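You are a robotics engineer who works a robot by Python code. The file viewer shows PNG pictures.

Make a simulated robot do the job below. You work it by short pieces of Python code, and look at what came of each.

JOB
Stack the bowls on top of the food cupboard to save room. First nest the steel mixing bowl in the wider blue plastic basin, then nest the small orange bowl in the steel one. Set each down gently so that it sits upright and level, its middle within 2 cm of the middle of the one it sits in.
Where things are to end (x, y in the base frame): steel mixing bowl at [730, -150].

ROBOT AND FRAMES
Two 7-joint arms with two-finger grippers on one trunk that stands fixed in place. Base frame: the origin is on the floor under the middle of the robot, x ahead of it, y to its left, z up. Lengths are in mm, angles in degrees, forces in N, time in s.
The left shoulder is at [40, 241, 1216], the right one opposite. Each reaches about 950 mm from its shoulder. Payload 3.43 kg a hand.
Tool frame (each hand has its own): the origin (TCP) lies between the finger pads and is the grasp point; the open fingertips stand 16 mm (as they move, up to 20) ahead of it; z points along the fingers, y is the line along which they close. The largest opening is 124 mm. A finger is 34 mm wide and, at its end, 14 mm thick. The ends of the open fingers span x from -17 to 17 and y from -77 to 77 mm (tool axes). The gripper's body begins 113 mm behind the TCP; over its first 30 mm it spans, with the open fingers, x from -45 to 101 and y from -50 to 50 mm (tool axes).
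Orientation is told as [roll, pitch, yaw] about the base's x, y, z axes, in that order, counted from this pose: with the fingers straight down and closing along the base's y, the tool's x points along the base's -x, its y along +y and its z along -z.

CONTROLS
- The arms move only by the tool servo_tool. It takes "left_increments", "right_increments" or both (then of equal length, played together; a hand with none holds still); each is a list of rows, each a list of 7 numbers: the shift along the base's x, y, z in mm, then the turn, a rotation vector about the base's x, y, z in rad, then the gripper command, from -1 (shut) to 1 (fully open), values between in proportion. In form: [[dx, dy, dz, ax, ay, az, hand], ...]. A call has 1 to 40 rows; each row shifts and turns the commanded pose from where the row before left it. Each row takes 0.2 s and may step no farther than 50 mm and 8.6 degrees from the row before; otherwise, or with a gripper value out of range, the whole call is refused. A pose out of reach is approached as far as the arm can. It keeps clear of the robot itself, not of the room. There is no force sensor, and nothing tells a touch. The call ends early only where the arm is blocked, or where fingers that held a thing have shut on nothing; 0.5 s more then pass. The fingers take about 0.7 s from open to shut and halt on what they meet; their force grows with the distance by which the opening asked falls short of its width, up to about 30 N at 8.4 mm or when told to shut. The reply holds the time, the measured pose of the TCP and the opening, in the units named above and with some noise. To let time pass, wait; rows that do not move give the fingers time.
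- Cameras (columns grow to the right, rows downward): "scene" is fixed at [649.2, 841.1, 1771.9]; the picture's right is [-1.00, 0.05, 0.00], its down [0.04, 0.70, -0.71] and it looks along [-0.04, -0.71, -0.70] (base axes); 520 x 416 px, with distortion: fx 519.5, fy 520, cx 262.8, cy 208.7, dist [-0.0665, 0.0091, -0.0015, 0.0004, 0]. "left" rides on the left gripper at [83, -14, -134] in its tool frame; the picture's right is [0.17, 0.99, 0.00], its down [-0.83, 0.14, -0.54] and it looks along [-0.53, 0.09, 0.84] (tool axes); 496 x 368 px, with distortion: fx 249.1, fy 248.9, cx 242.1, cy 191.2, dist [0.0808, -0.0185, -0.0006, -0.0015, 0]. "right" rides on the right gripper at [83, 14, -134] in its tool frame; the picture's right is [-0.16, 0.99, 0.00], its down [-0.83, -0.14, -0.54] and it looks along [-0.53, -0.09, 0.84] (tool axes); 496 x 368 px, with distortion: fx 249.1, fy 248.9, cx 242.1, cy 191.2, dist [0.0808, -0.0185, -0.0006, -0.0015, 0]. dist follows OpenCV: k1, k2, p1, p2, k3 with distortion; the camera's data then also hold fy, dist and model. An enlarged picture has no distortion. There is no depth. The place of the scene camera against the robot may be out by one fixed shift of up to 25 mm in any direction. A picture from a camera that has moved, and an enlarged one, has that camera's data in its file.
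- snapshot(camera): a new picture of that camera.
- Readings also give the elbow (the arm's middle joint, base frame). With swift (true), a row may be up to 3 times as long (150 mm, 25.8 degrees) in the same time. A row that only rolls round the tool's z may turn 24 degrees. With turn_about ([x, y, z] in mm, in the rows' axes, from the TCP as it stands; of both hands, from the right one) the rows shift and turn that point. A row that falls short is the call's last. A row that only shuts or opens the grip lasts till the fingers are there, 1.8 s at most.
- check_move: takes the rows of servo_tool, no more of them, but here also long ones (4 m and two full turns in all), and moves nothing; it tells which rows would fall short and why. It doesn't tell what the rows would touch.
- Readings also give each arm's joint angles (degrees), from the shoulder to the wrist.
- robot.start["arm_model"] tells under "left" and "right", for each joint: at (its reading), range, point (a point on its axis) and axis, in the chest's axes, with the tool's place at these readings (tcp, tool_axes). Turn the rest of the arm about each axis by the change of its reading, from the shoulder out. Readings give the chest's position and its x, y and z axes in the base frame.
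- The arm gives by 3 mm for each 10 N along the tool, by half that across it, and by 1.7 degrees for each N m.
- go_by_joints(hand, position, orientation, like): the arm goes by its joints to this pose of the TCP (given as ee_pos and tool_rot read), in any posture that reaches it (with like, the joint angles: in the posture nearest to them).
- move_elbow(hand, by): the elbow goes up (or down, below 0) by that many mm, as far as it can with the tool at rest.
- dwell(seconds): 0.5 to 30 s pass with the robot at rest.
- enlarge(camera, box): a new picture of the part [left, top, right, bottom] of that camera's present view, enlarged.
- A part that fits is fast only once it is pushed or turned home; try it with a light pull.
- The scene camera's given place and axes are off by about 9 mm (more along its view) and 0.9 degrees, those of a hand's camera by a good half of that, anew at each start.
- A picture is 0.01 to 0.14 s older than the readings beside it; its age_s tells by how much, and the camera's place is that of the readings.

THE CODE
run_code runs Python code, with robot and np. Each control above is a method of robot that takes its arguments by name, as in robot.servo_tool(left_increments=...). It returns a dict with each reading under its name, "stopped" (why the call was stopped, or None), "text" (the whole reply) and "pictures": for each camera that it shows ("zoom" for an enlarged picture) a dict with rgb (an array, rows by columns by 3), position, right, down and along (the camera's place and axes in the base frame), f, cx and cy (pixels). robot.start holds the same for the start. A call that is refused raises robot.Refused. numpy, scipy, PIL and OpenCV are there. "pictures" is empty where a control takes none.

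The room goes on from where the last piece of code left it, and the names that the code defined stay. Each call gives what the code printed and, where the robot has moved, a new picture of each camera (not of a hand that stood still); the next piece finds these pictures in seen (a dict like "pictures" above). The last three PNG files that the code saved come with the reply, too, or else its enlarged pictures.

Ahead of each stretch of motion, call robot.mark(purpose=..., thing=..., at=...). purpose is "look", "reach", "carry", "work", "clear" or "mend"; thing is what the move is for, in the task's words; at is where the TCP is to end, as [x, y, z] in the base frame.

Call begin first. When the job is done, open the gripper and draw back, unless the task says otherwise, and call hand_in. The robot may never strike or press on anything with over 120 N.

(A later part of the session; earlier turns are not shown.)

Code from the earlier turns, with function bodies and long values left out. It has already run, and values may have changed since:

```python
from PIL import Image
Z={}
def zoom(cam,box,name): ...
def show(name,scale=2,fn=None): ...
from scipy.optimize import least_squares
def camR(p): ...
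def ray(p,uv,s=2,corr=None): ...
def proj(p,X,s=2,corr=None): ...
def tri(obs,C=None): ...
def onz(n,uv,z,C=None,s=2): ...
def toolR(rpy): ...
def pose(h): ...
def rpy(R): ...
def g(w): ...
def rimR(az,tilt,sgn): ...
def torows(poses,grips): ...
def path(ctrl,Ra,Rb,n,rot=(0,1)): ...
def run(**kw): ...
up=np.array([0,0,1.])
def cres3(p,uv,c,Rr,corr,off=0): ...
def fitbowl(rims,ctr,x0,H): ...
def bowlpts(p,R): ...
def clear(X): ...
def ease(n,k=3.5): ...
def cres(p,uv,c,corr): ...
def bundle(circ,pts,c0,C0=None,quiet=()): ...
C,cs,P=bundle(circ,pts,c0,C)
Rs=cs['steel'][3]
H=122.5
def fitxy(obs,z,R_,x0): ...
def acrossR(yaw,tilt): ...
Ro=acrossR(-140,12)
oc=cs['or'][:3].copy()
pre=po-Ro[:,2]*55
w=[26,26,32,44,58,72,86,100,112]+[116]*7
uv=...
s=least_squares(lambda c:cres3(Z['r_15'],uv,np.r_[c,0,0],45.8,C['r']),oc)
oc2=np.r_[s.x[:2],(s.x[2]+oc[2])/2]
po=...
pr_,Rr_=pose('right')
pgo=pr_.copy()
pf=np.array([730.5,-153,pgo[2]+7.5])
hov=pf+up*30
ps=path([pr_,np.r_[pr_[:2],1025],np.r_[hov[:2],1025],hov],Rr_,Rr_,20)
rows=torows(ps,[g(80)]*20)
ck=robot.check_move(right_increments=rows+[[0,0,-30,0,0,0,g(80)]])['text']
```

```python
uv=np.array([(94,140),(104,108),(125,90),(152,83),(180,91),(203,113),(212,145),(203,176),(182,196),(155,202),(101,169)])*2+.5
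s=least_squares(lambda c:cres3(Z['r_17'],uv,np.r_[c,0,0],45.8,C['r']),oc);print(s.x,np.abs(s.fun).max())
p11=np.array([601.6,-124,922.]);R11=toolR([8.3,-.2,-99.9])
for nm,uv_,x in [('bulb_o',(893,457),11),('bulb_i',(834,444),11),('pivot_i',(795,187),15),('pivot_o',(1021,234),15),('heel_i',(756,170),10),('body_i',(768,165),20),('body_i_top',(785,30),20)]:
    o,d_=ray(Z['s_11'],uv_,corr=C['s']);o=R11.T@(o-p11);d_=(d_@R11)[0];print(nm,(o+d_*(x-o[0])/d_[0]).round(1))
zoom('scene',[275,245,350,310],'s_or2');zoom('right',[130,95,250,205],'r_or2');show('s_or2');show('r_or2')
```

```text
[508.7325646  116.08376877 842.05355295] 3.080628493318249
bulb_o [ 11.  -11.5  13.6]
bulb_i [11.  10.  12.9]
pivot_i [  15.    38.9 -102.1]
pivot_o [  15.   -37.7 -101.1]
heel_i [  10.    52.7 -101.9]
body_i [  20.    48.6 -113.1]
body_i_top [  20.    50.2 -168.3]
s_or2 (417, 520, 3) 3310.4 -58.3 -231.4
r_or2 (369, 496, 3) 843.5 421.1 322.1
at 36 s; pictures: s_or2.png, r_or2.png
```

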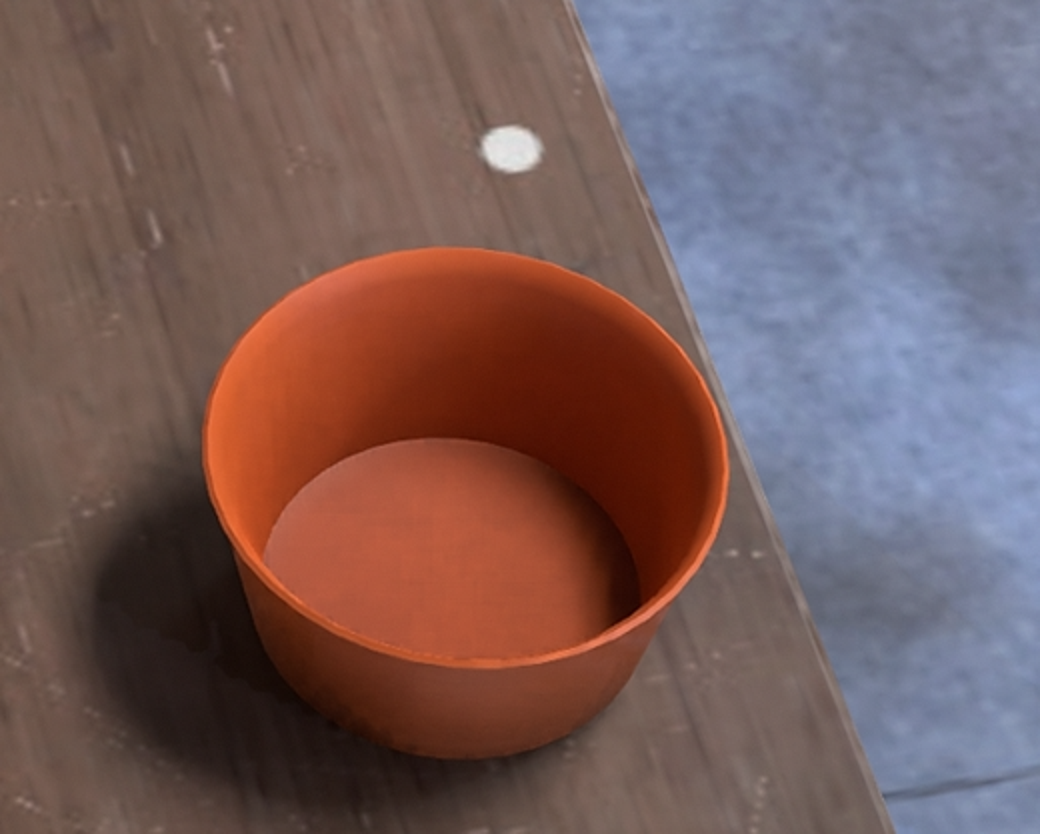

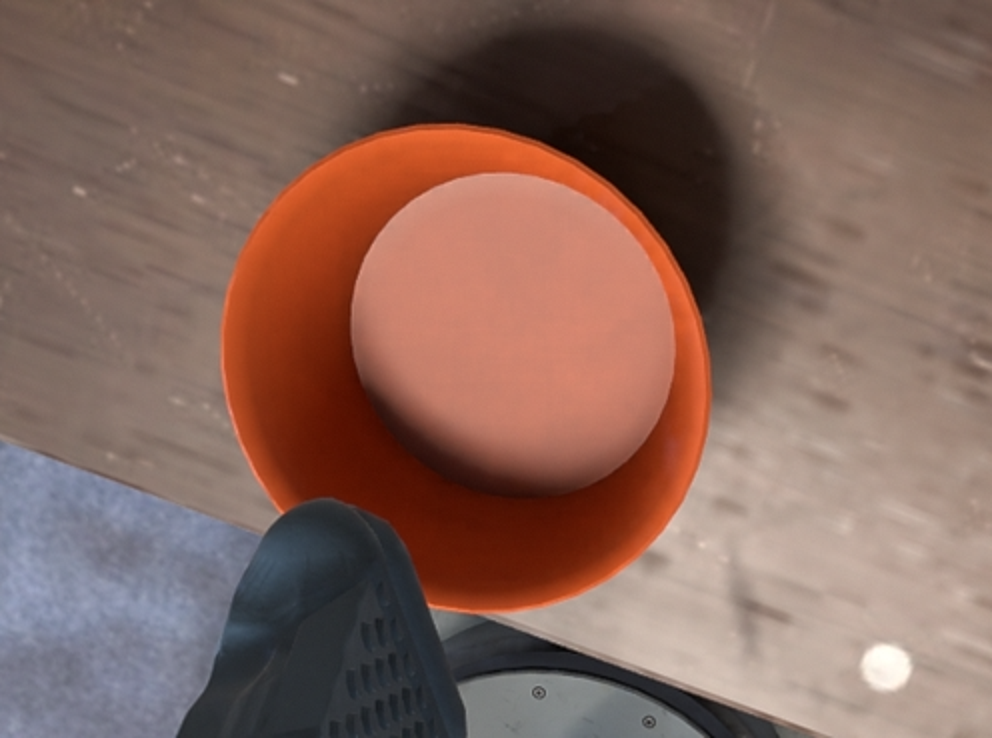

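```python
oc3=np.array([507.3,116.,842.])
Rq,eq=rimR(155,16,-1)
pinch=oc3+eq*40.5-up*17
pq=pinch-Rq[:,2]*12
pr_,Rr_=pose('right')
Rf,_=rimR(155,12,-1);pf=np.array([730,-153,842+7.5])+eq*40.5-up*17-Rf[:,2]*12
print(robot.check_move(right_increments=torows([(pr_,Rr_),(pq,Rq),(pq+up*160,Rq),(pf+up*155,Rf),(pf,Rf)],[g(30)]*4))['text'])
ps=path([pr_,pq-Rq[:,2]*120,pq-Rq[:,2]*40,pq],Rr_,Rq,12,rot=(0,.7))
rows=torows(ps,[g(x) for x in [68,56,46]+[38]*9])
ck=robot.check_move(right_increments=rows)['text'];print(ck,pq)
if ck=='every row is in reach':
    robot.mark(purpose='mend',thing='small orange bowl',at=pq.tolist())
    r=run(right=rows+[[0,0,0,0,0,0,-1]])
    zoom('right',[170,60,440,270],'r_18');zoom('scene',[275,225,375,315],'s_18o')
    for n in ['r_18','s_18o']: show(n)
```

```text
every row is in reach
every row is in reach [467.59678724 134.51391216 836.53514035]
t: 39.6
left_ee_pos: [398.7, 380.2, 1117.1]
left_tool_rot: [-0.4, 0.0, 45.2]
left_grip_width: 123.8
left_joint angles: [111.8, 75.1, -89.4, 118.6, -124.0, 134.0, -138.7]
left_elbow: [155.5, 585.6, 1262.9]
right_ee_pos: [468.9, 136.0, 838.8]
right_tool_rot: [15.9, 0.2, -115.3]
right_grip_width: 5.4
right_joint angles: [81.1, -8.1, -103.4, 82.9, -143.4, 102.2, -1.4]
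right_elbow: [392.3, -161.2, 1154.3]
right joints allow a turn about the tool's z of: [180.0, -180.0]
chest position: [-0.7, -0.3, 1216.1]
chest axes: [[1.0, 0.0, 0.0], [0.0, 1.0, 0.0], [0.0, 0.0, 1.0]]
r_18 (369, 496, 3) 445.5 141.4 229.1
s_18o (417, 520, 3) 2391.2 -28.0 -75.1
at 40 s; pictures: scene, right, r_18.png, s_18o.png
```

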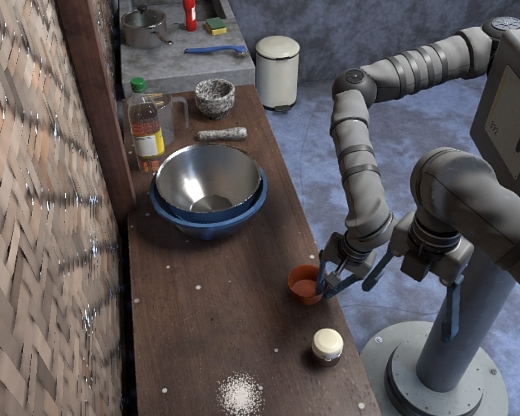

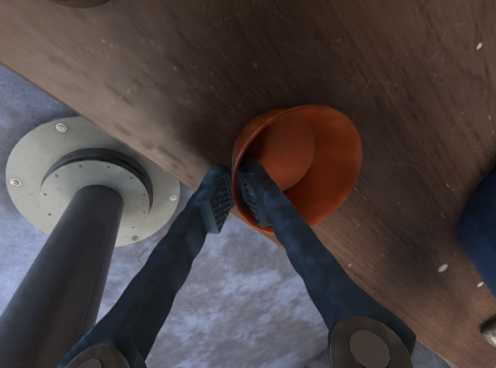

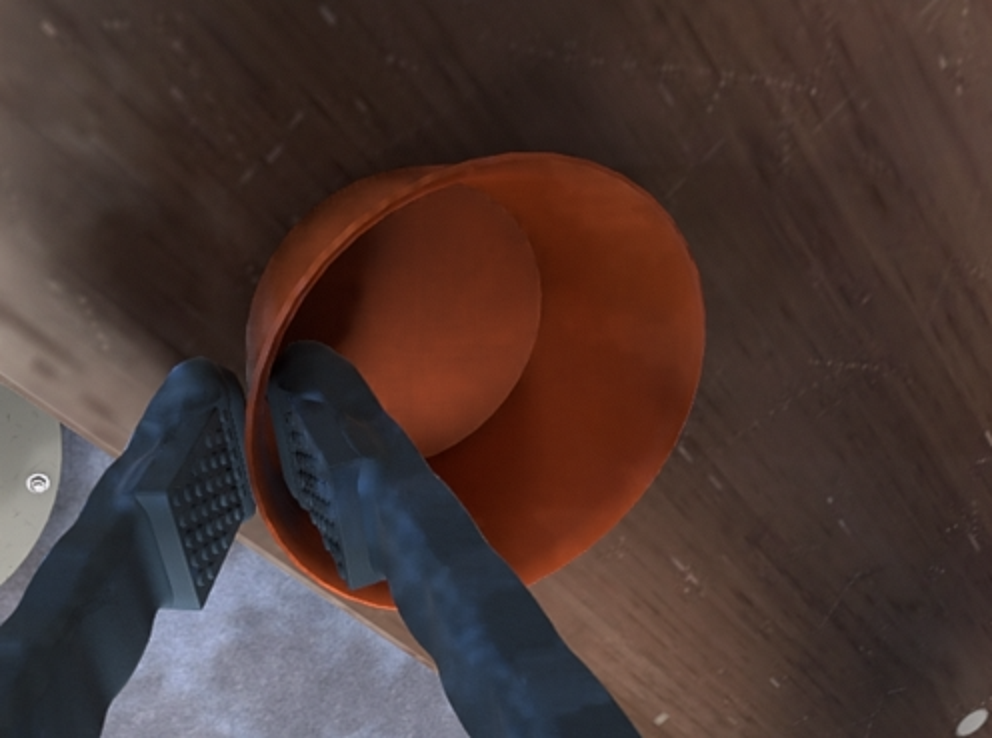

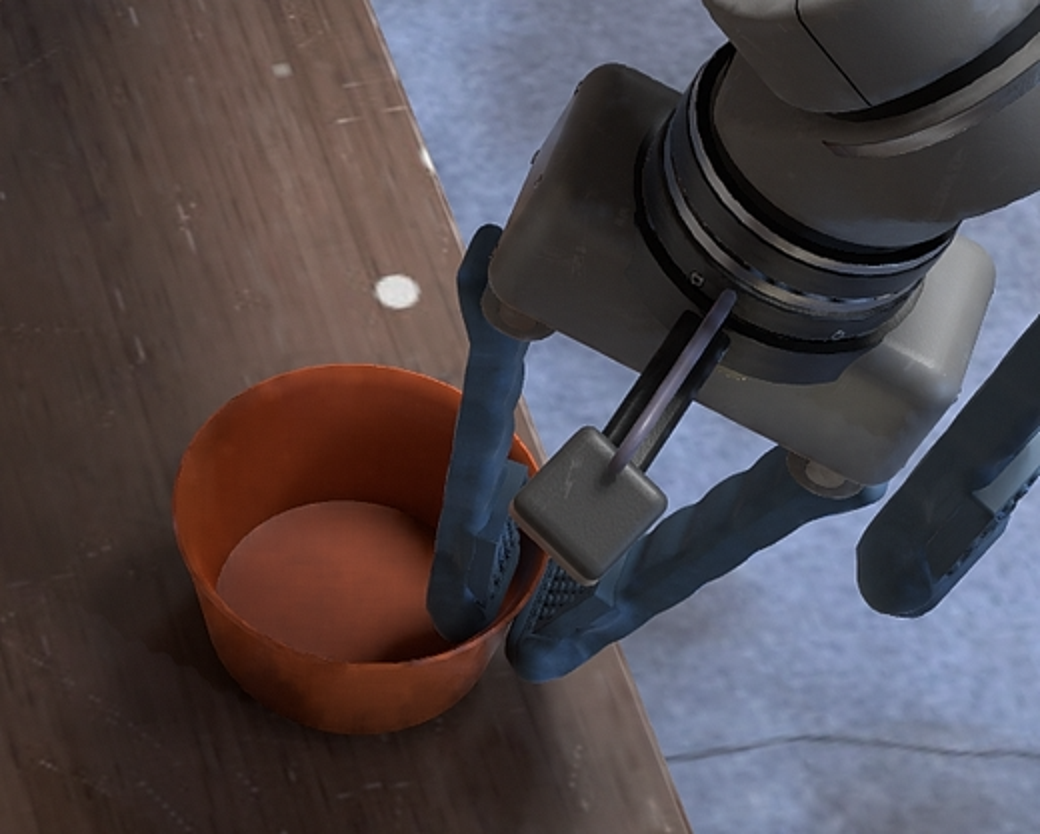

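```python
pr_,Rr_=pose('right');pgo=pr_.copy();Rgo=Rr_.copy()
robot.mark(purpose='carry',thing='small orange bowl',at=pf.tolist())
r=run(right=[[0,0,dz,0,0,0,-1] for dz in (3,6,6)])
zoom('right',[170,60,440,270],'r_19');zoom('scene',[275,225,375,315],'s_19o')
for n in ['r_19','s_19o']: show(n)
```

```text
t: 40.6
left_ee_pos: [398.7, 380.2, 1117.1]
left_tool_rot: [-0.4, 0.0, 45.2]
left_grip_width: 123.8
left_joint angles: [111.8, 75.1, -89.4, 118.6, -124.0, 134.0, -138.7]
left_elbow: [155.5, 585.6, 1262.9]
right_ee_pos: [468.8, 134.7, 853.9]
right_tool_rot: [15.9, 0.2, -115.3]
right_grip_width: 5.4
right_joint angles: [82.7, -7.7, -102.8, 84.2, -142.5, 103.2, -1.6]
right_elbow: [397.0, -158.0, 1163.0]
right joints allow a turn about the tool's z of: [180.0, -180.0]
chest position: [-0.7, -0.3, 1216.1]
chest axes: [[1.0, 0.0, 0.0], [0.0, 1.0, 0.0], [0.0, 0.0, 1.0]]
r_19 (369, 496, 3) 445.5 141.4 229.1
s_19o (417, 520, 3) 2391.2 -28.0 -75.1
at 41 s; pictures: scene, right, r_19.png, s_19o.png
```

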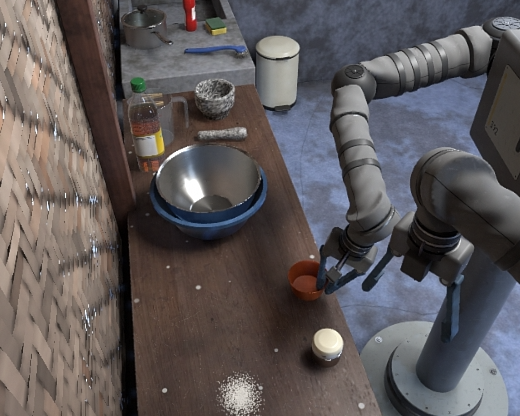

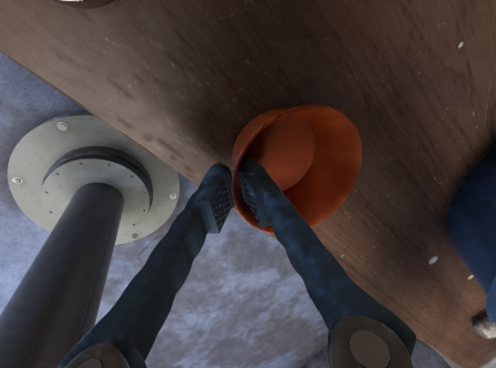

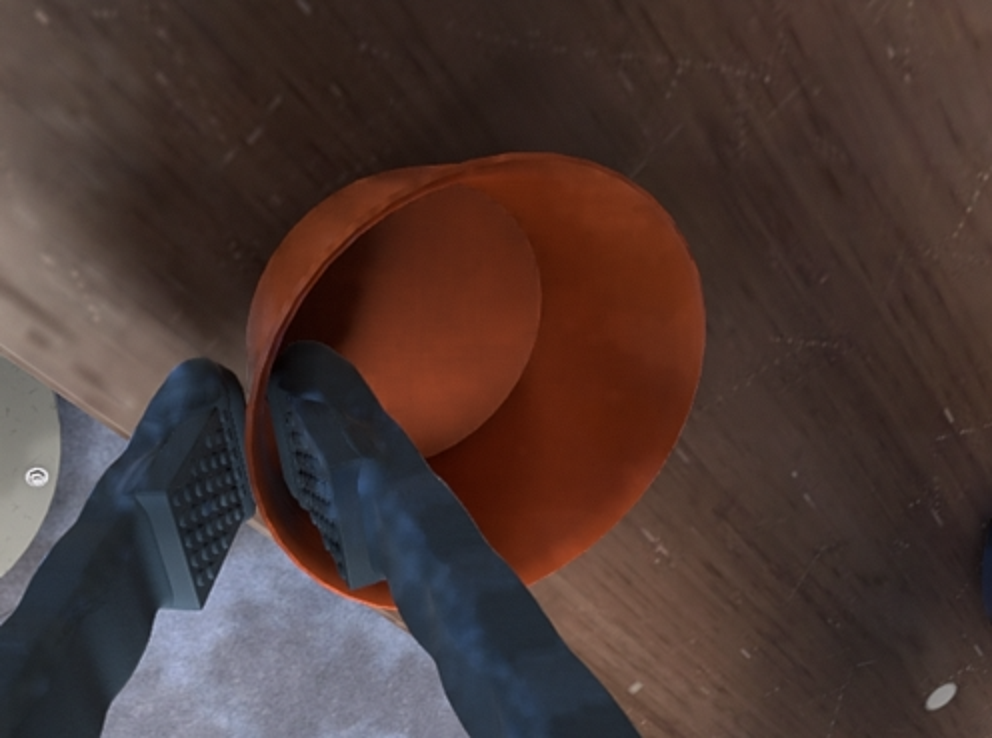

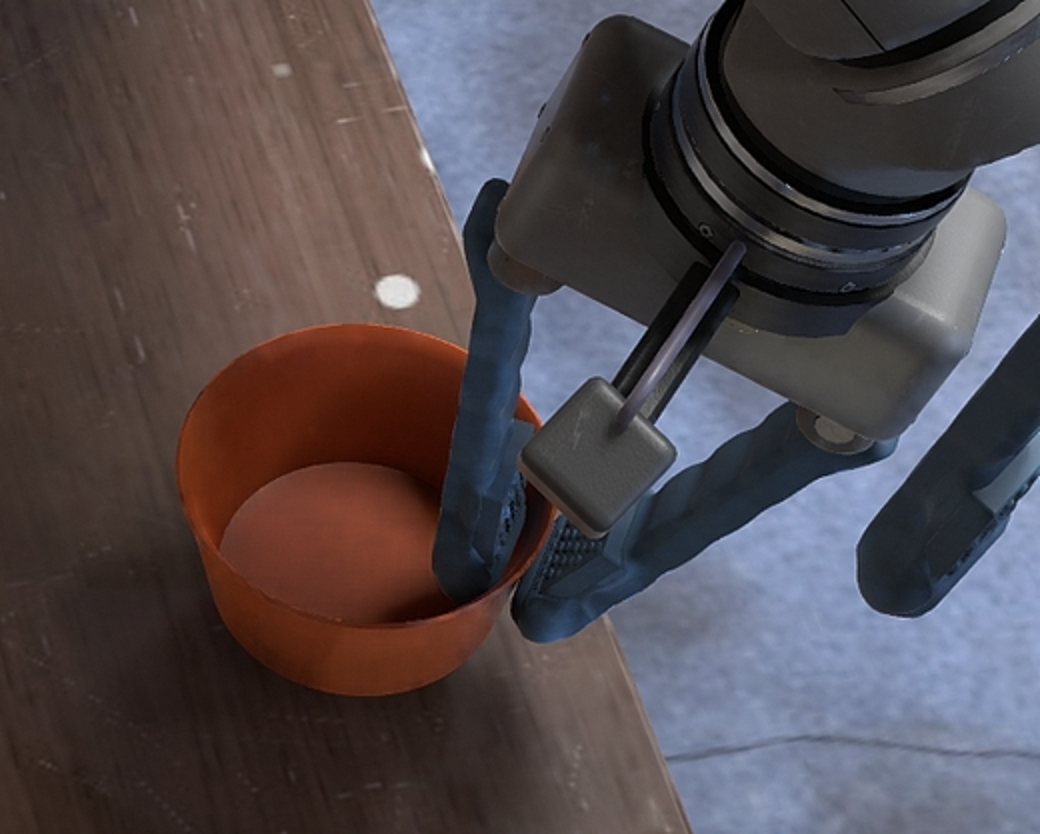

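```python
orim=[(247,440),(262,355),(310,272),(380,208),(460,166),(540,152),(610,169),(670,218),(700,280),(705,345),(685,425),(640,500),(560,567),(385,609),(310,574),(265,520)]
ofl=[(450,186),(500,205),(532,250),(541,300),(527,365),(490,418),(440,453)]
ob,on=fitbowl([('r_19',orim,45.8,0),('r_19',ofl,33.9,-39.9),
('s_19o',[(176,465),(192,406),(240,357),(300,330),(355,323),(420,332),(462,349),(530,408),(545,540),(500,592),(440,620),(375,629),(300,613),(235,574),(190,520)],45.8,0),
('s_19o',[(222,535),(250,493),(300,468),(350,462),(400,470),(435,487)],33.9,-39.9)],[],[507,116,857],44)
pr_,Rr_=pose('right')
ob_t=Rr_.T@(ob-on*44-pr_);on_t=Rr_.T@on
def low(p,R):
    n=R@on_t;return (p+R@ob_t)[2]-35*np.hypot(n[0],n[1])
print('lowest at grasp',low(pgo,Rgo))
sc2=np.array([729.7,-153,926.5])
for tilt in (16,14,12):
    Rf,_=rimR(155,tilt,-1)
    pf=np.r_[sc2[:2]-eq[:2]*3,0]-Rf@ob_t;pf[2]+=low(pgo,Rgo)+6.5-low(pf,Rf)
    Q=pf+np.array([[10,-54,-102],[22,-50,-113],[0,-46,-88],[0,-27,16],[101,-5,-113]])@Rf.T
    print(tilt,pf.round(1),(Rf@on_t).round(3),np.c_[np.linalg.norm(Q[:,:2]-sc2[:2],axis=1),Q[:,2]-sc2[2]].round(1).tolist())
```

```text
rim centre [507.  118.2 858.4] normal [-0.    -0.002  1.   ] tilt 0.1 rms 2.8
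lowest at grasp 799.2668961047312
16 [ 694.1 -137.9  845.2] [-0.     0.002  1.   ] [[119.0, 1.9], [119.6, 13.6], [107.1, -9.4], [60.2, -104.1], [124.5, 26.0]]
14 [ 695.4 -138.5  847.8] [ 0.031 -0.013  0.999] [[114.6, 7.2], [115.0, 18.8], [103.2, -4.5], [59.6, -100.8], [121.5, 29.7]]
12 [ 696.7 -139.1  850.4] [ 0.063 -0.028  0.998] [[110.2, 12.4], [110.1, 24.0], [99.1, 0.4], [58.9, -97.4], [118.5, 33.4]]
at 41 s; pictures: none, as the robot has not moved
```

```python
Rf,_=rimR(155,14.5,-1)
pf=np.r_[sc2[:2]-eq[:2]*3,0]-Rf@ob_t;pf[2]+=low(pgo,Rgo)+6.5-low(pf,Rf)
hov=pf+up*25
ps=path([pr_,np.r_[pr_[:2]+[25,-35],1025],np.r_[hov[:2],1025],hov],Rr_,Rf,20)
print([(round(np.linalg.norm((q[0]+q[1]@ob_t)[:2]-sc2[:2])),round(low(*q))) for q in ps])
rows=torows(ps,[-1]*20)
ck=robot.check_move(right_increments=rows+[[0,0,-25,0,0,0,-1]])['text'];print(ck,pf)
if ck=='every row is in reach':
    robot.mark(purpose='carry',thing='small orange bowl',at=pf.tolist())
    r=run(right=rows)
    zoom('right',[170,60,440,270],'r_20');zoom('scene',[135,125,285,245],'s_20')
    for n in ['r_20','s_20']: show(n)
```

```text
[(351, 814), (350, 819), (346, 832), (339, 854), (326, 884), (309, 911), (288, 935), (262, 956), (234, 970), (203, 980), (171, 984), (138, 984), (106, 980), (75, 971), (47, 955), (24, 932), (9, 904), (1, 872), (2, 849), (3, 835), (3, 831)]
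every row is in reach [ 695.06907515 -138.32573641  847.12079397]
t: 45.2
left_ee_pos: [398.7, 380.1, 1117.2]
left_tool_rot: [-0.4, 0.0, 45.2]
left_grip_width: 123.8
left_joint angles: [111.8, 75.1, -89.4, 118.6, -124.0, 134.0, -138.7]
left_elbow: [155.5, 585.6, 1262.9]
right_ee_pos: [694.5, -139.8, 870.3]
right_tool_rot: [14.9, -0.3, -115.1]
right_grip_width: 5.4
right_joint angles: [84.6, 18.7, -99.1, 65.6, -131.0, 88.2, -39.9]
right_elbow: [398.0, -331.4, 1178.8]
right joints allow a turn about the tool's z of: [230.0, -140.0]
chest position: [-0.7, -0.3, 1216.1]
chest axes: [[1.0, 0.0, 0.0], [0.0, 1.0, 0.0], [0.0, 0.0, 1.0]]
r_20 (369, 496, 3) 445.5 141.4 229.1
s_20 (417, 520, 3) 1791.5 443.2 290.6
at 45 s; pictures: scene, right, r_20.png, s_20.png
```

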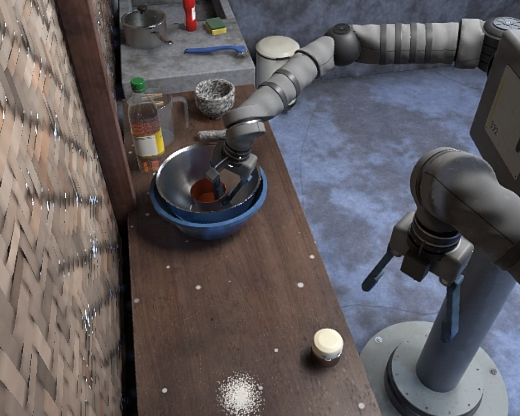

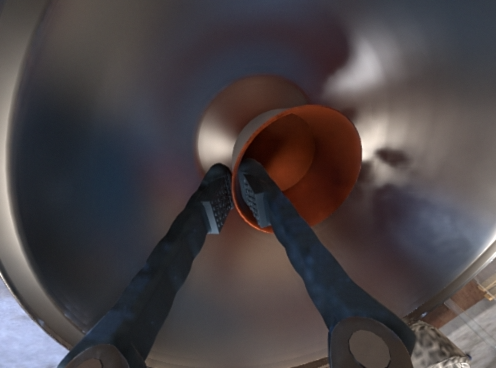

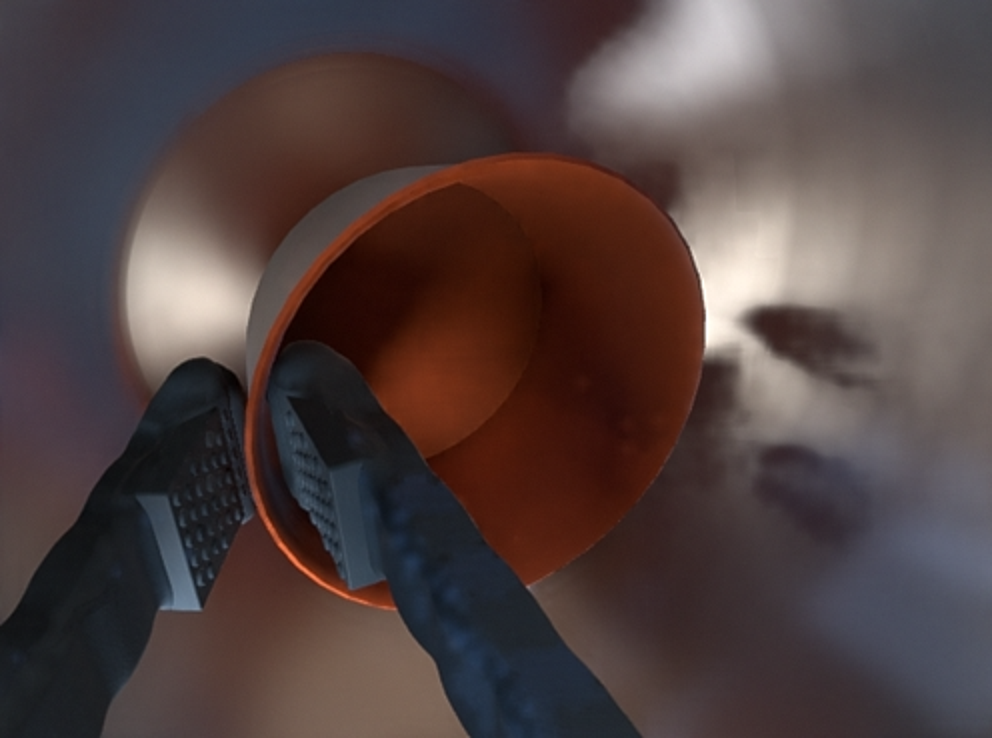

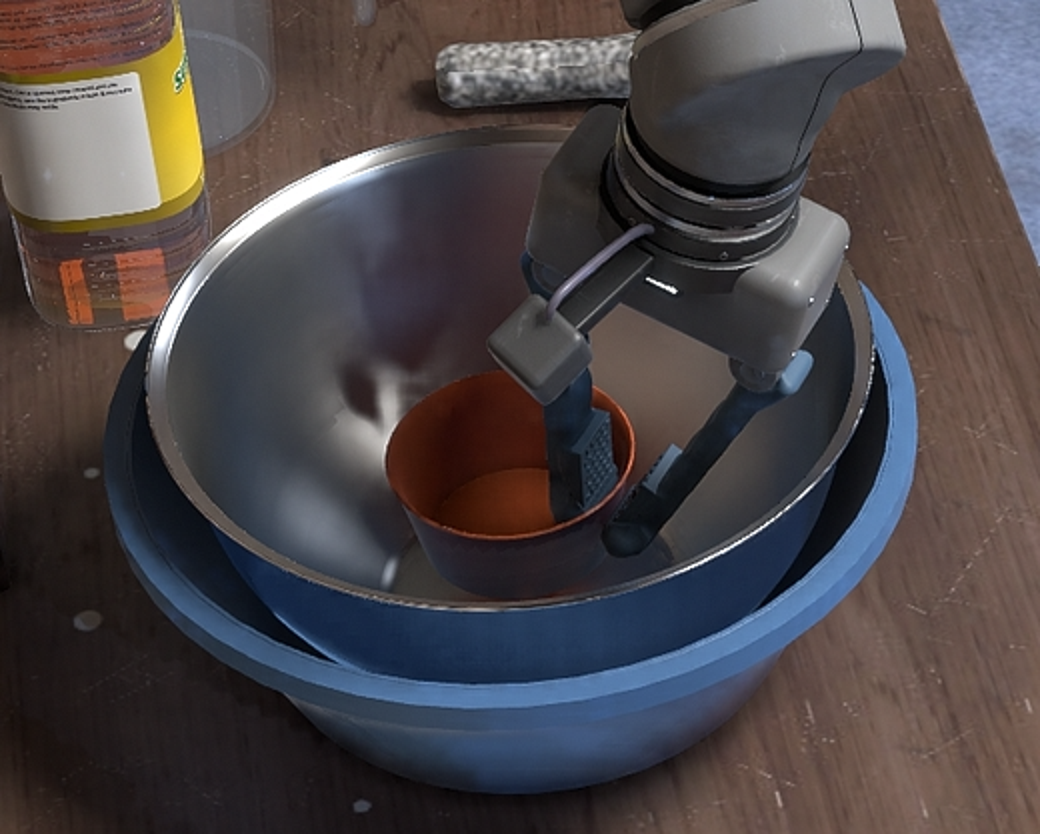

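```python
pr_,Rr_=pose('right')
s=least_squares(lambda c:cres3(Z['r_20'],[(150,390),(127,300),(145,205),(205,120),(280,68),(360,53),(440,73),(500,125)],np.r_[c,0,0],53.4,C['r']),[730,-153,805]);print('floor',s.x)
ob,on=fitbowl([('r_20',orim,45.8,0),('r_20',ofl,33.9,-39.9),('s_20',[(385,460),(400,418),(440,386),(490,371),(610,398),(636,445),(620,490),(575,524),(510,540),(450,531),(403,502)],45.8,0)],[],[732,-155,874],44)
print('base',ob-on*44,'kin',pr_+Rr_@ob_t,low(pr_,Rr_))
dz=low(pr_,Rr_)-(low(pgo,Rgo)+6.5);print(dz)
if np.linalg.norm((ob-on*44)[:2]-sc2[:2])<7:
    robot.mark(purpose='carry',thing='small orange bowl',at=(pr_-up*dz).tolist())
    r=run(right=[[0,1.2*k,-dz*k,0,0,0,-1] for k in (.15,.3,.27,.17,.11)])
    zoom('right',[170,60,440,270],'r_21');zoom('scene',[135,125,285,245],'s_21')
    for n in ['r_21','s_21']: show(n)
```

```text
floor [ 729.46285464 -152.9979194   805.09019258]
rim centre [ 733.3 -156.7  873.4] normal [0.016 0.005 1.   ] tilt 0.9 rms 1.4
base [ 732.58050297 -156.87155636  829.42999244] kin [ 731.98764294 -156.11723911  830.11189633] 829.4277434905044
23.660847385773195
t: 46.6
left_ee_pos: [398.7, 380.2, 1117.2]
left_tool_rot: [-0.4, 0.0, 45.2]
left_grip_width: 123.8
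left_joint angles: [111.8, 75.1, -89.4, 118.6, -124.0, 134.0, -138.7]
left_elbow: [155.5, 585.6, 1262.9]
right_ee_pos: [695.5, -136.3, 847.5]
right_tool_rot: [14.9, -0.3, -115.1]
right_grip_width: 5.4
right_joint angles: [82.4, 17.9, -99.3, 64.1, -131.6, 86.2, -39.0]
right_elbow: [393.3, -323.0, 1163.9]
right joints allow a turn about the tool's z of: [220.0, -140.0]
chest position: [-0.7, -0.3, 1216.1]
chest axes: [[1.0, 0.0, 0.0], [0.0, 1.0, 0.0], [0.0, 0.0, 1.0]]
r_21 (369, 496, 3) 445.5 141.4 229.1
s_21 (417, 520, 3) 1791.5 443.2 290.6
at 47 s; pictures: scene, right, r_21.png, s_21.png
```

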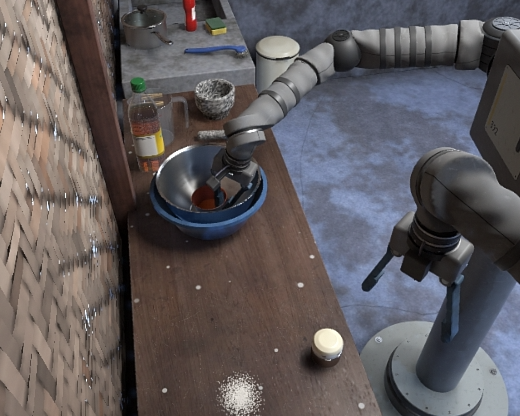

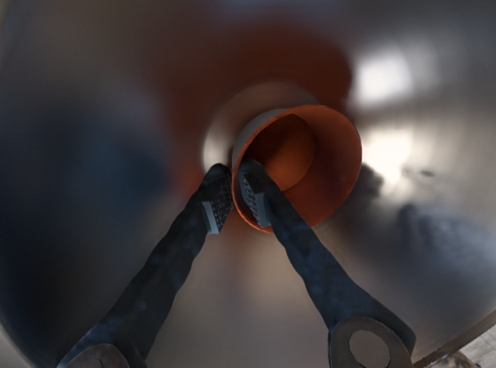

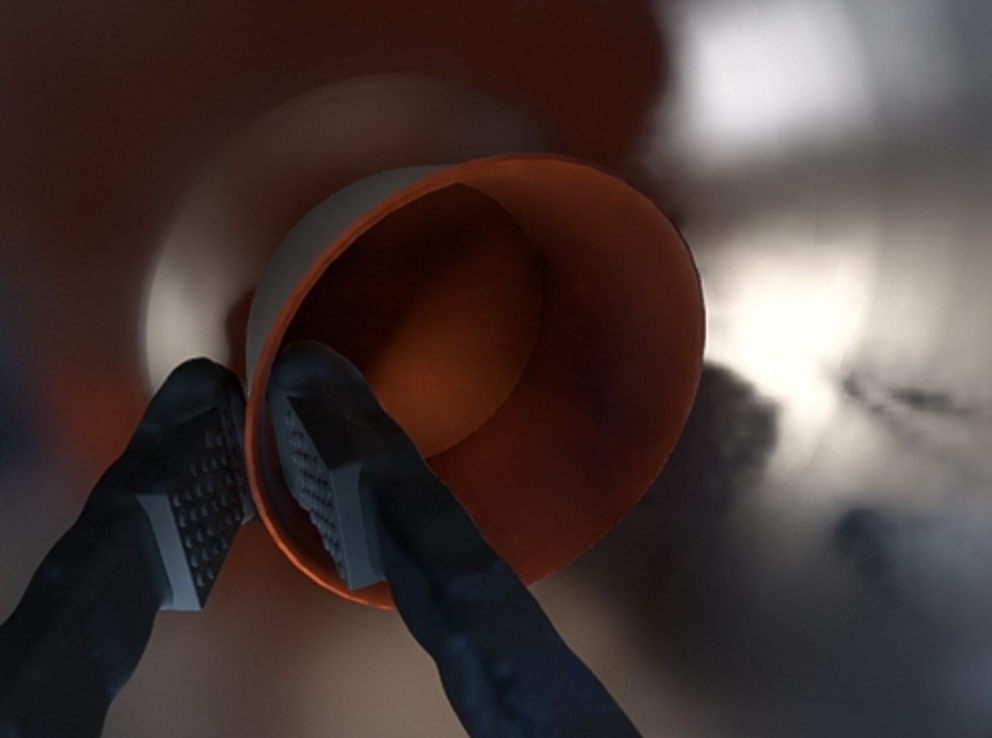

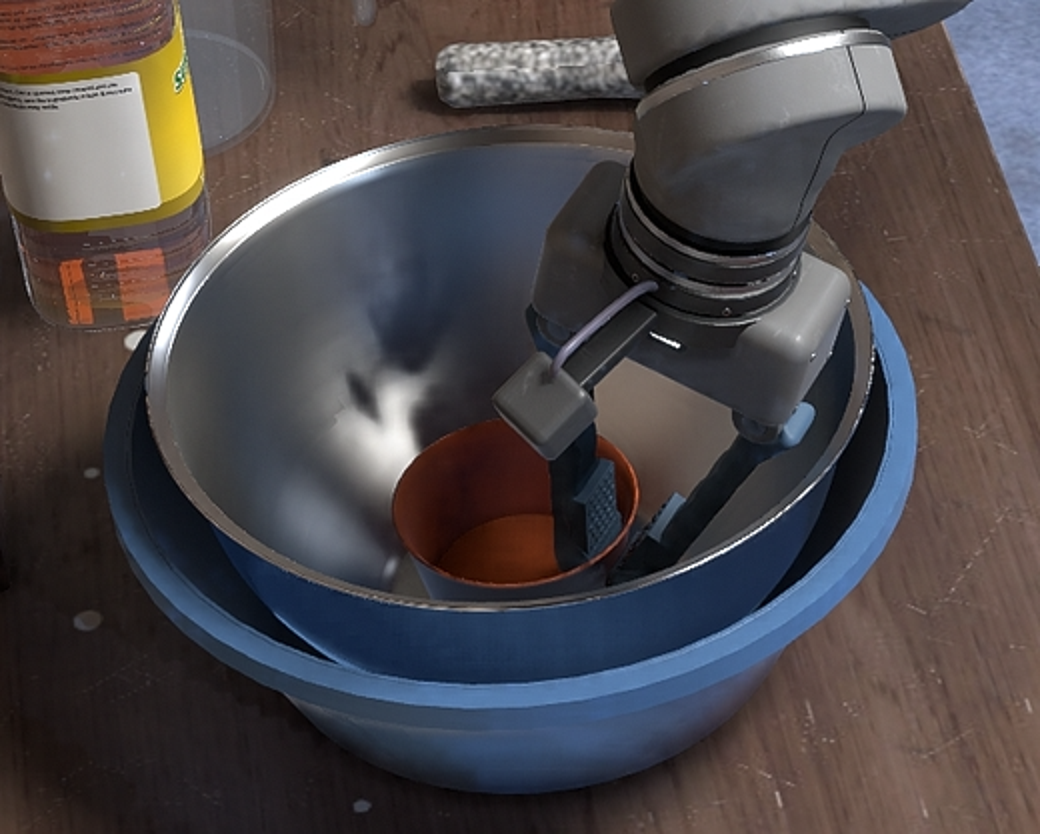

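```python
pr_,Rr_=pose('right')
robot.mark(purpose='carry',thing='small orange bowl',at=(pr_-up*2.2).tolist())
r=run(right=[[0,0,-1.3,0,0,0,-1],[0,0,-.9,0,0,0,-1]])
zoom('right',[170,60,440,270],'r_22')
robot.mark(purpose='clear',thing='small orange bowl',at=pose('right')[0].tolist())
r=run(right=[[0,0,0,0,0,0,g(20)]])
zoom('right',[170,60,440,270],'r_23');zoom('scene',[135,125,285,245],'s_23')
for n in ['r_22','r_23','s_23']: show(n)
```

```text
t: 47.1
left_ee_pos: [398.6, 380.2, 1117.2]
left_tool_rot: [-0.4, 0.0, 45.2]
left_grip_width: 123.8
left_joint angles: [111.8, 75.1, -89.4, 118.6, -124.0, 134.0, -138.7]
left_elbow: [155.5, 585.6, 1262.9]
right_ee_pos: [694.7, -137.0, 846.8]
right_tool_rot: [15.0, -0.3, -115.1]
right_grip_width: 5.4
right_joint angles: [82.3, 17.9, -99.3, 64.2, -131.8, 86.0, -38.8]
right_elbow: [393.3, -323.0, 1163.9]
right joints allow a turn about the tool's z of: [220.0, -140.0]
chest position: [-0.8, -0.3, 1216.1]
chest axes: [[1.0, 0.0, 0.0001], [0.0, 1.0, 0.0], [-0.0001, 0.0, 1.0]]
r_22 (369, 496, 3) 445.5 141.4 229.1
t: 47.9
left_ee_pos: [398.7, 380.2, 1117.1]
left_tool_rot: [-0.4, 0.0, 45.2]
left_grip_width: 123.8
left_joint angles: [111.8, 75.1, -89.4, 118.6, -124.0, 134.0, -138.7]
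left_elbow: [155.5, 585.6, 1262.9]
right_ee_pos: [696.1, -136.3, 845.1]
right_tool_rot: [14.7, -0.4, -115.1]
right_grip_width: 20.0
right_joint angles: [82.2, 17.5, -99.3, 63.2, -131.2, 86.1, -39.6]
right_elbow: [393.8, -323.4, 1162.1]
right joints allow a turn about the tool's z of: [220.0, -140.0]
chest position: [-0.7, -0.3, 1216.1]
chest axes: [[1.0, 0.0, 0.0], [0.0, 1.0, 0.0], [0.0, 0.0, 1.0]]
r_23 (369, 496, 3) 445.5 141.4 229.1
s_23 (417, 520, 3) 1791.5 443.2 290.6
at 48 s; pictures: scene, right, r_22.png, r_23.png, s_23.png
```

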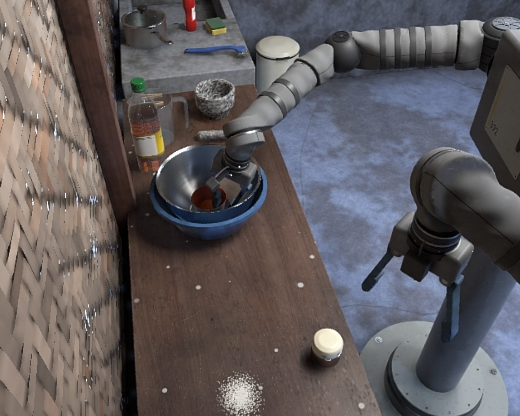

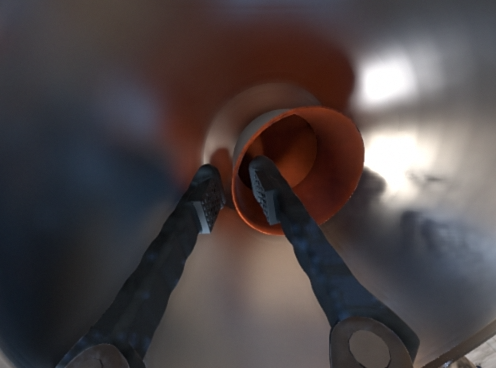

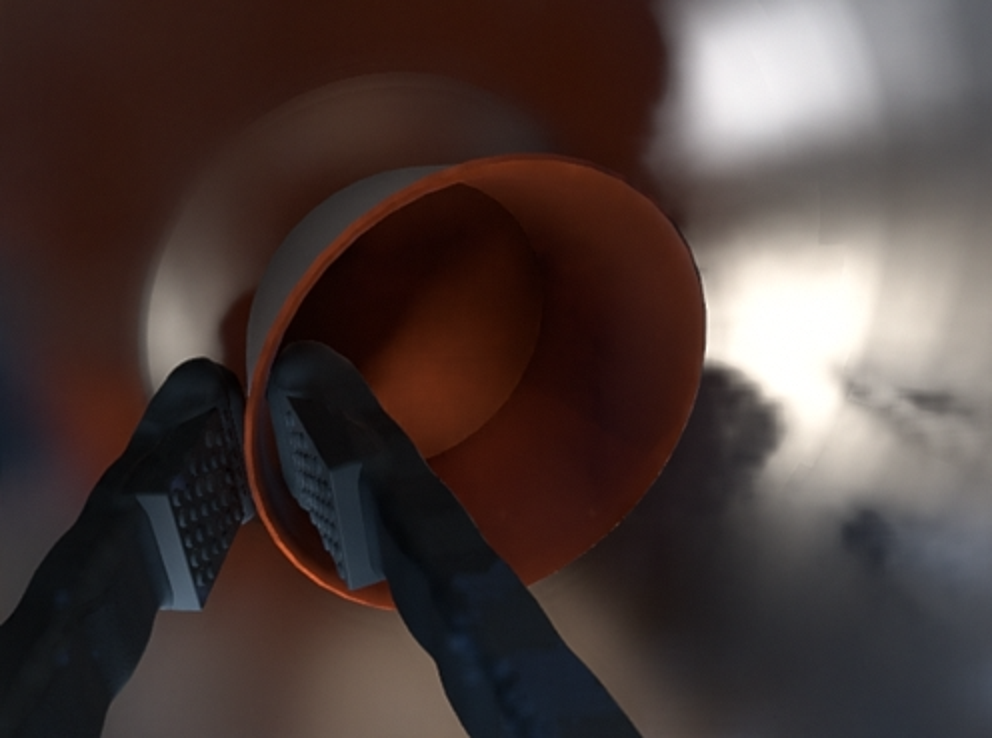

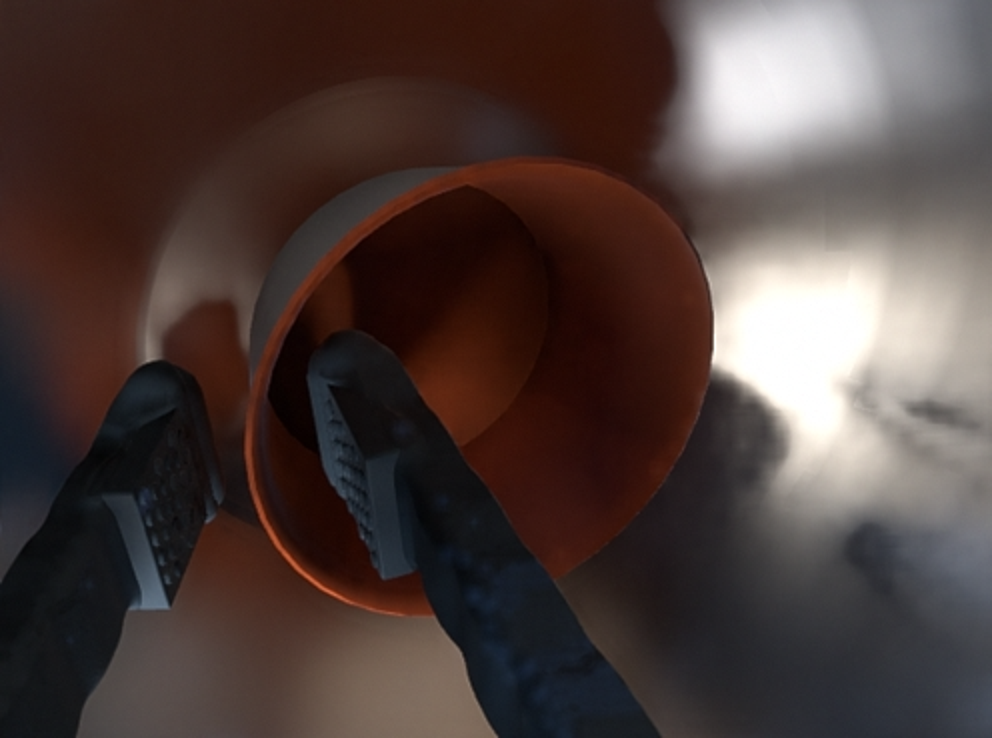

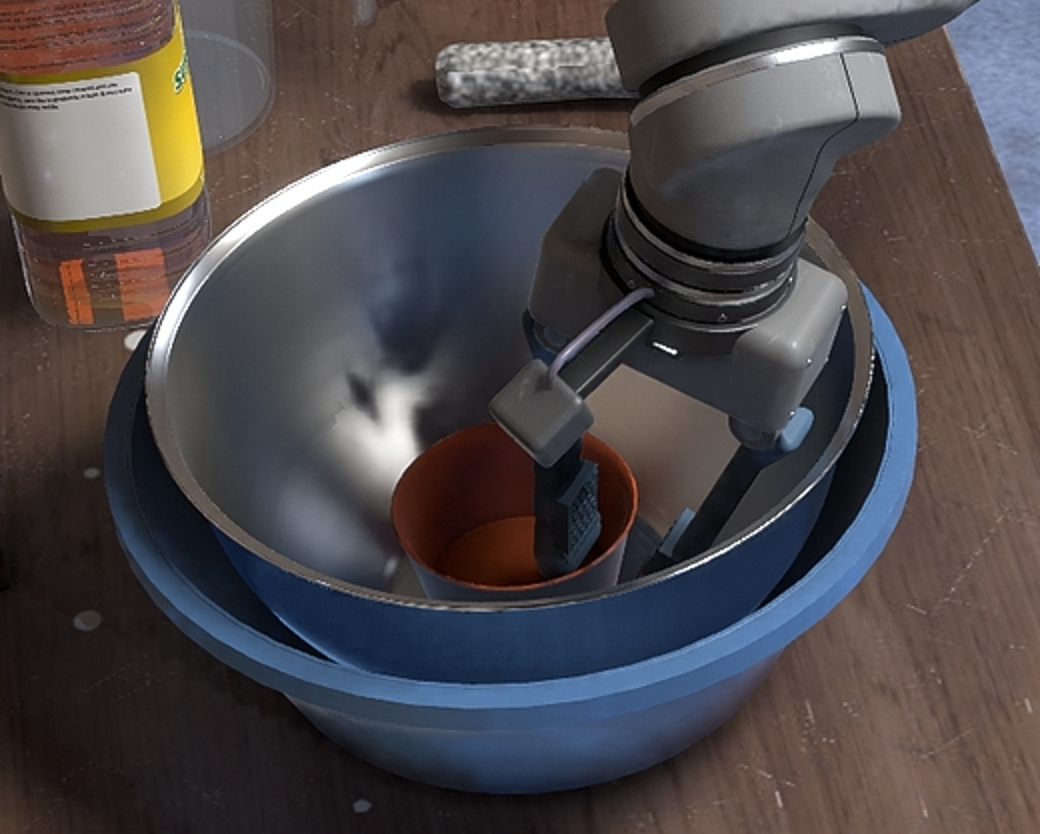

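```python
pr_,Rr_=pose('right')
end=np.array([500,-150,1100.]);Rend=toolR([12,0,-100])
a=pr_+up*45+eq*9.5
ps=path([pr_,a,a+up*170+eq*5,end],Rr_,Rend,16,rot=(.35,1))
w=[20]*6+[30,46,64,82,100,116]+[124]*4
print([(round(np.linalg.norm(q[0][:2]-sc2[:2])),round(q[0][2])) for q in ps])
rows=torows(ps,[g(x) for x in w])
ck=robot.check_move(right_increments=rows)['text'];print(ck)
if ck=='every row is in reach':
    robot.mark(purpose='clear',thing='small orange bowl',at=end.tolist())
    r=run(right=rows)
    zoom('right',[230,0,470,200],'r_24');zoom('scene',[135,125,285,245],'s_24')
    for n in ['r_24','s_24']: show(n)
```

```text
[(38, 845), (38, 849), (41, 862), (43, 883), (46, 912), (48, 941), (49, 971), (54, 1000), (67, 1025), (88, 1045), (112, 1060), (138, 1073), (165, 1083), (193, 1091), (213, 1096), (226, 1099), (230, 1100)]
every row is in reach
t: 51.5
left_ee_pos: [398.7, 380.2, 1117.1]
left_tool_rot: [-0.4, 0.0, 45.2]
left_grip_width: 123.8
left_joint angles: [111.8, 75.1, -89.4, 118.6, -124.0, 134.0, -138.7]
left_elbow: [155.5, 585.6, 1262.9]
right_ee_pos: [499.4, -149.8, 1100.1]
right_tool_rot: [12.2, 0.2, -99.7]
right_grip_width: 124.1
right_joint angles: [109.0, 39.9, -92.6, 113.3, -121.2, 111.5, -43.5]
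right_elbow: [324.0, -452.4, 1311.3]
right joints allow a turn about the tool's z of: [240.0, -130.0]
chest position: [-0.7, -0.3, 1216.1]
chest axes: [[1.0, 0.0, 0.0], [0.0, 1.0, 0.0], [0.0, 0.0, 1.0]]
r_24 (369, 496, 3) 476.4 51.3 351.8
s_24 (417, 520, 3) 1791.5 443.2 290.6
at 51 s; pictures: scene, right, r_24.png, s_24.png
```

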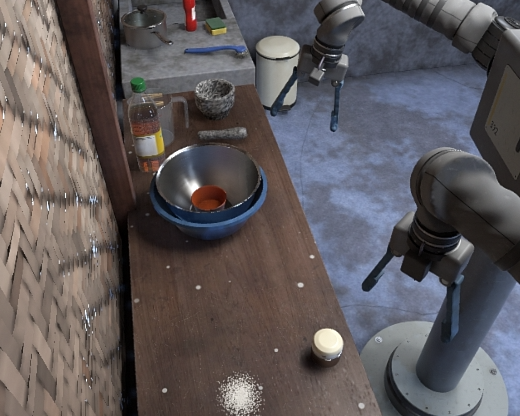

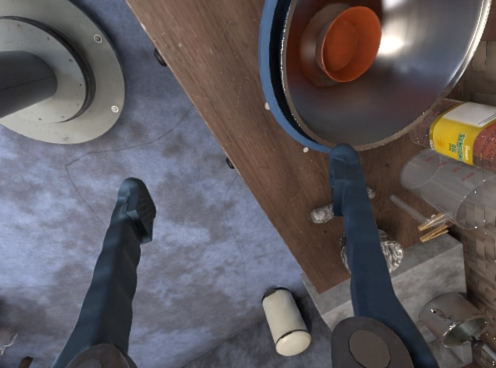

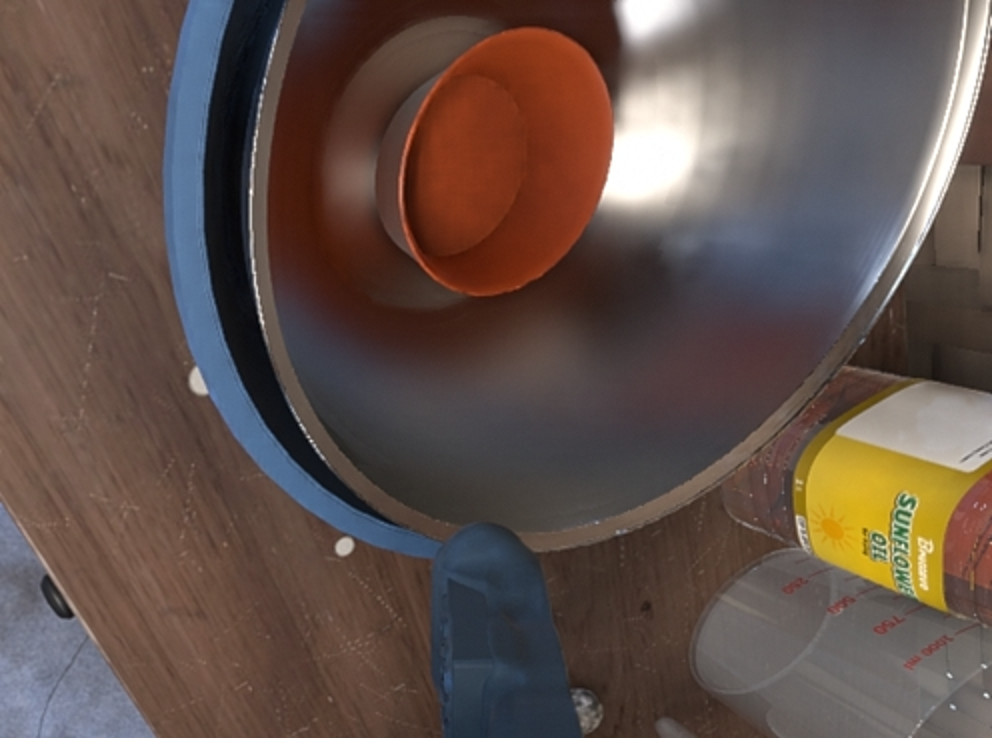

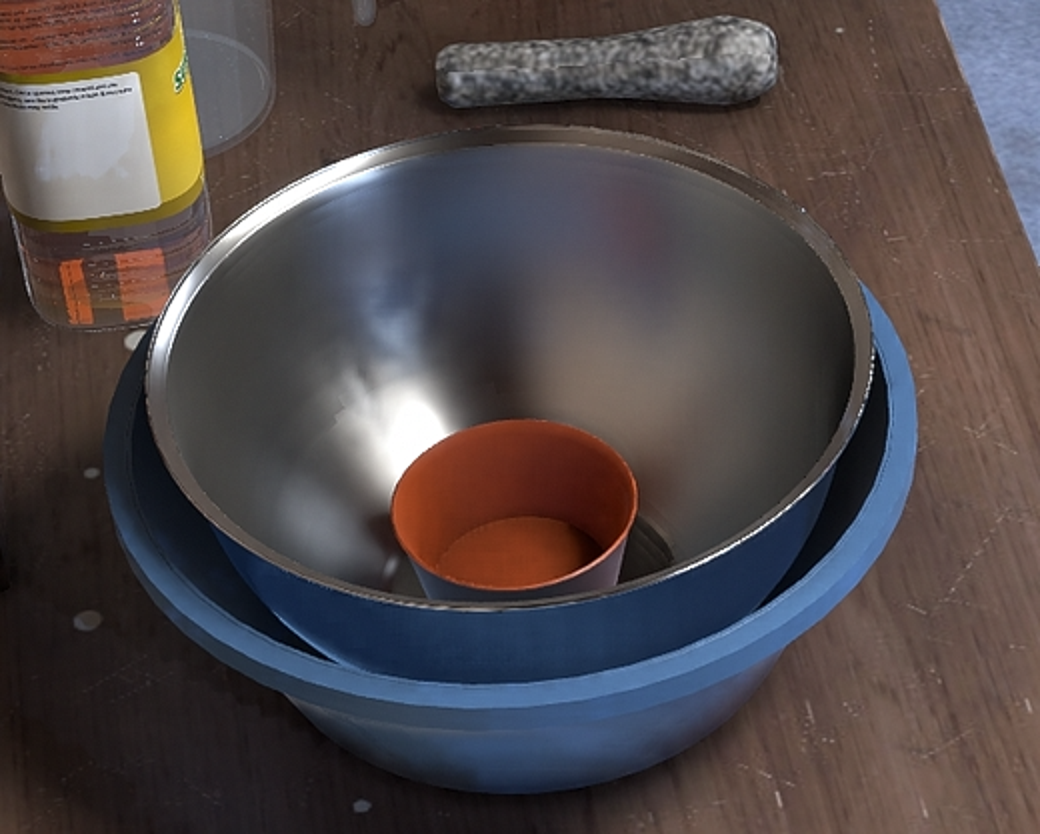

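```python
ob,on=fitbowl([('r_24',[(398,190),(410,125),(445,70),(490,36),(530,27),(580,47),(608,95),(612,150),(595,210),(555,265),(490,296),(440,283),(408,243)],45.8,0),
('r_24',[(470,74),(505,87),(525,130),(518,195),(485,238),(445,256)],33.9,-39.9),
('s_24',[(391,510),(405,468),(450,434),(520,419),(580,429),(622,459),(638,497),(622,540),(580,573),(515,590),(455,581),(410,553)],45.8,0),
('s_24',[(443,555),(470,530),(520,516),(565,523),(598,545)],33.9,-39.9)],[],[733,-154,849],44)
bc,bn=fitbowl([('s_24',[(145,385),(165,305),(217,234),(302,172),(420,135),(530,124),(630,131),(730,164),(820,225),(865,295),(876,360),(835,462),(772,529),(680,576),(490,608),(360,592),(250,544),(176,470)],Rs,0),
('r_24',[(287,4),(260,100),(248,200),(256,310),(285,405),(335,480),(410,531),(560,551),(640,528),(740,465),(830,380),(900,282),(950,185),(985,70)],Rs,0)],[],[730,-153,926],H)
bb,bbn=fitbowl([('s_24',[(888,410),(871,490),(818,566),(723,633),(603,672),(503,681),(383,671),(263,629),(183,568),(138,493),(131,420)],136.8,0),('r_24',[(229,4),(206,100),(200,200),(215,310),(250,400),(310,477),(390,526)],136.8,0)],[],[729,-151,899],0)
print('steel-basin',np.linalg.norm(bc[:2]-bb[:2]).round(1),'orange-steel',np.linalg.norm(ob[:2]-bc[:2]).round(1))
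Image.fromarray(np.hstack([robot.start['pictures']['scene']['rgb'],seen['scene']['rgb']])).save('cmp.png')
```

```text
rim centre [ 733.1 -152.7  851.7] normal [-0.005  0.006  1.   ] tilt 0.4 rms 1.0
rim centre [ 728.7 -152.   927.8] normal [-0.002  0.006  1.   ] tilt 0.4 rms 2.1
rim centre [ 730.7 -149.1  902.9] normal [-0.022  0.013  1.   ] tilt 1.5 rms 1.0
steel-basin 3.5 orange-steel 4.5
at 51 s; pictures: cmp.png
```

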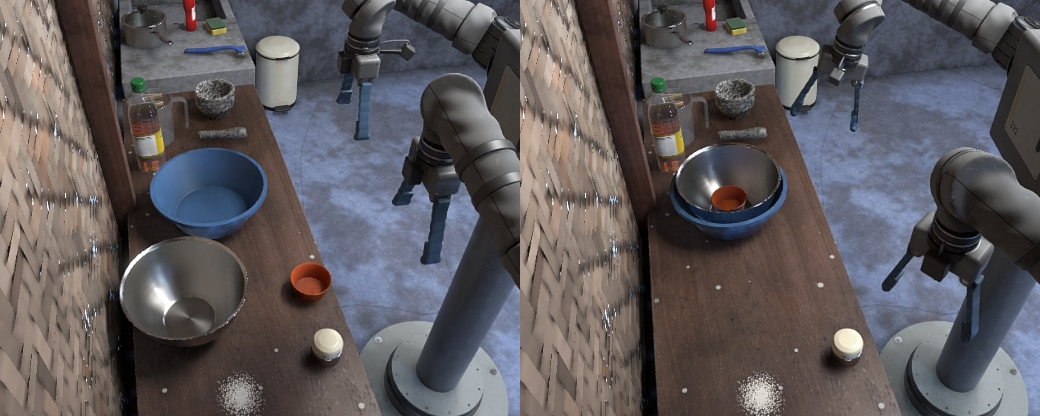

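Request:
hand_in()

```text
Handed in.
```

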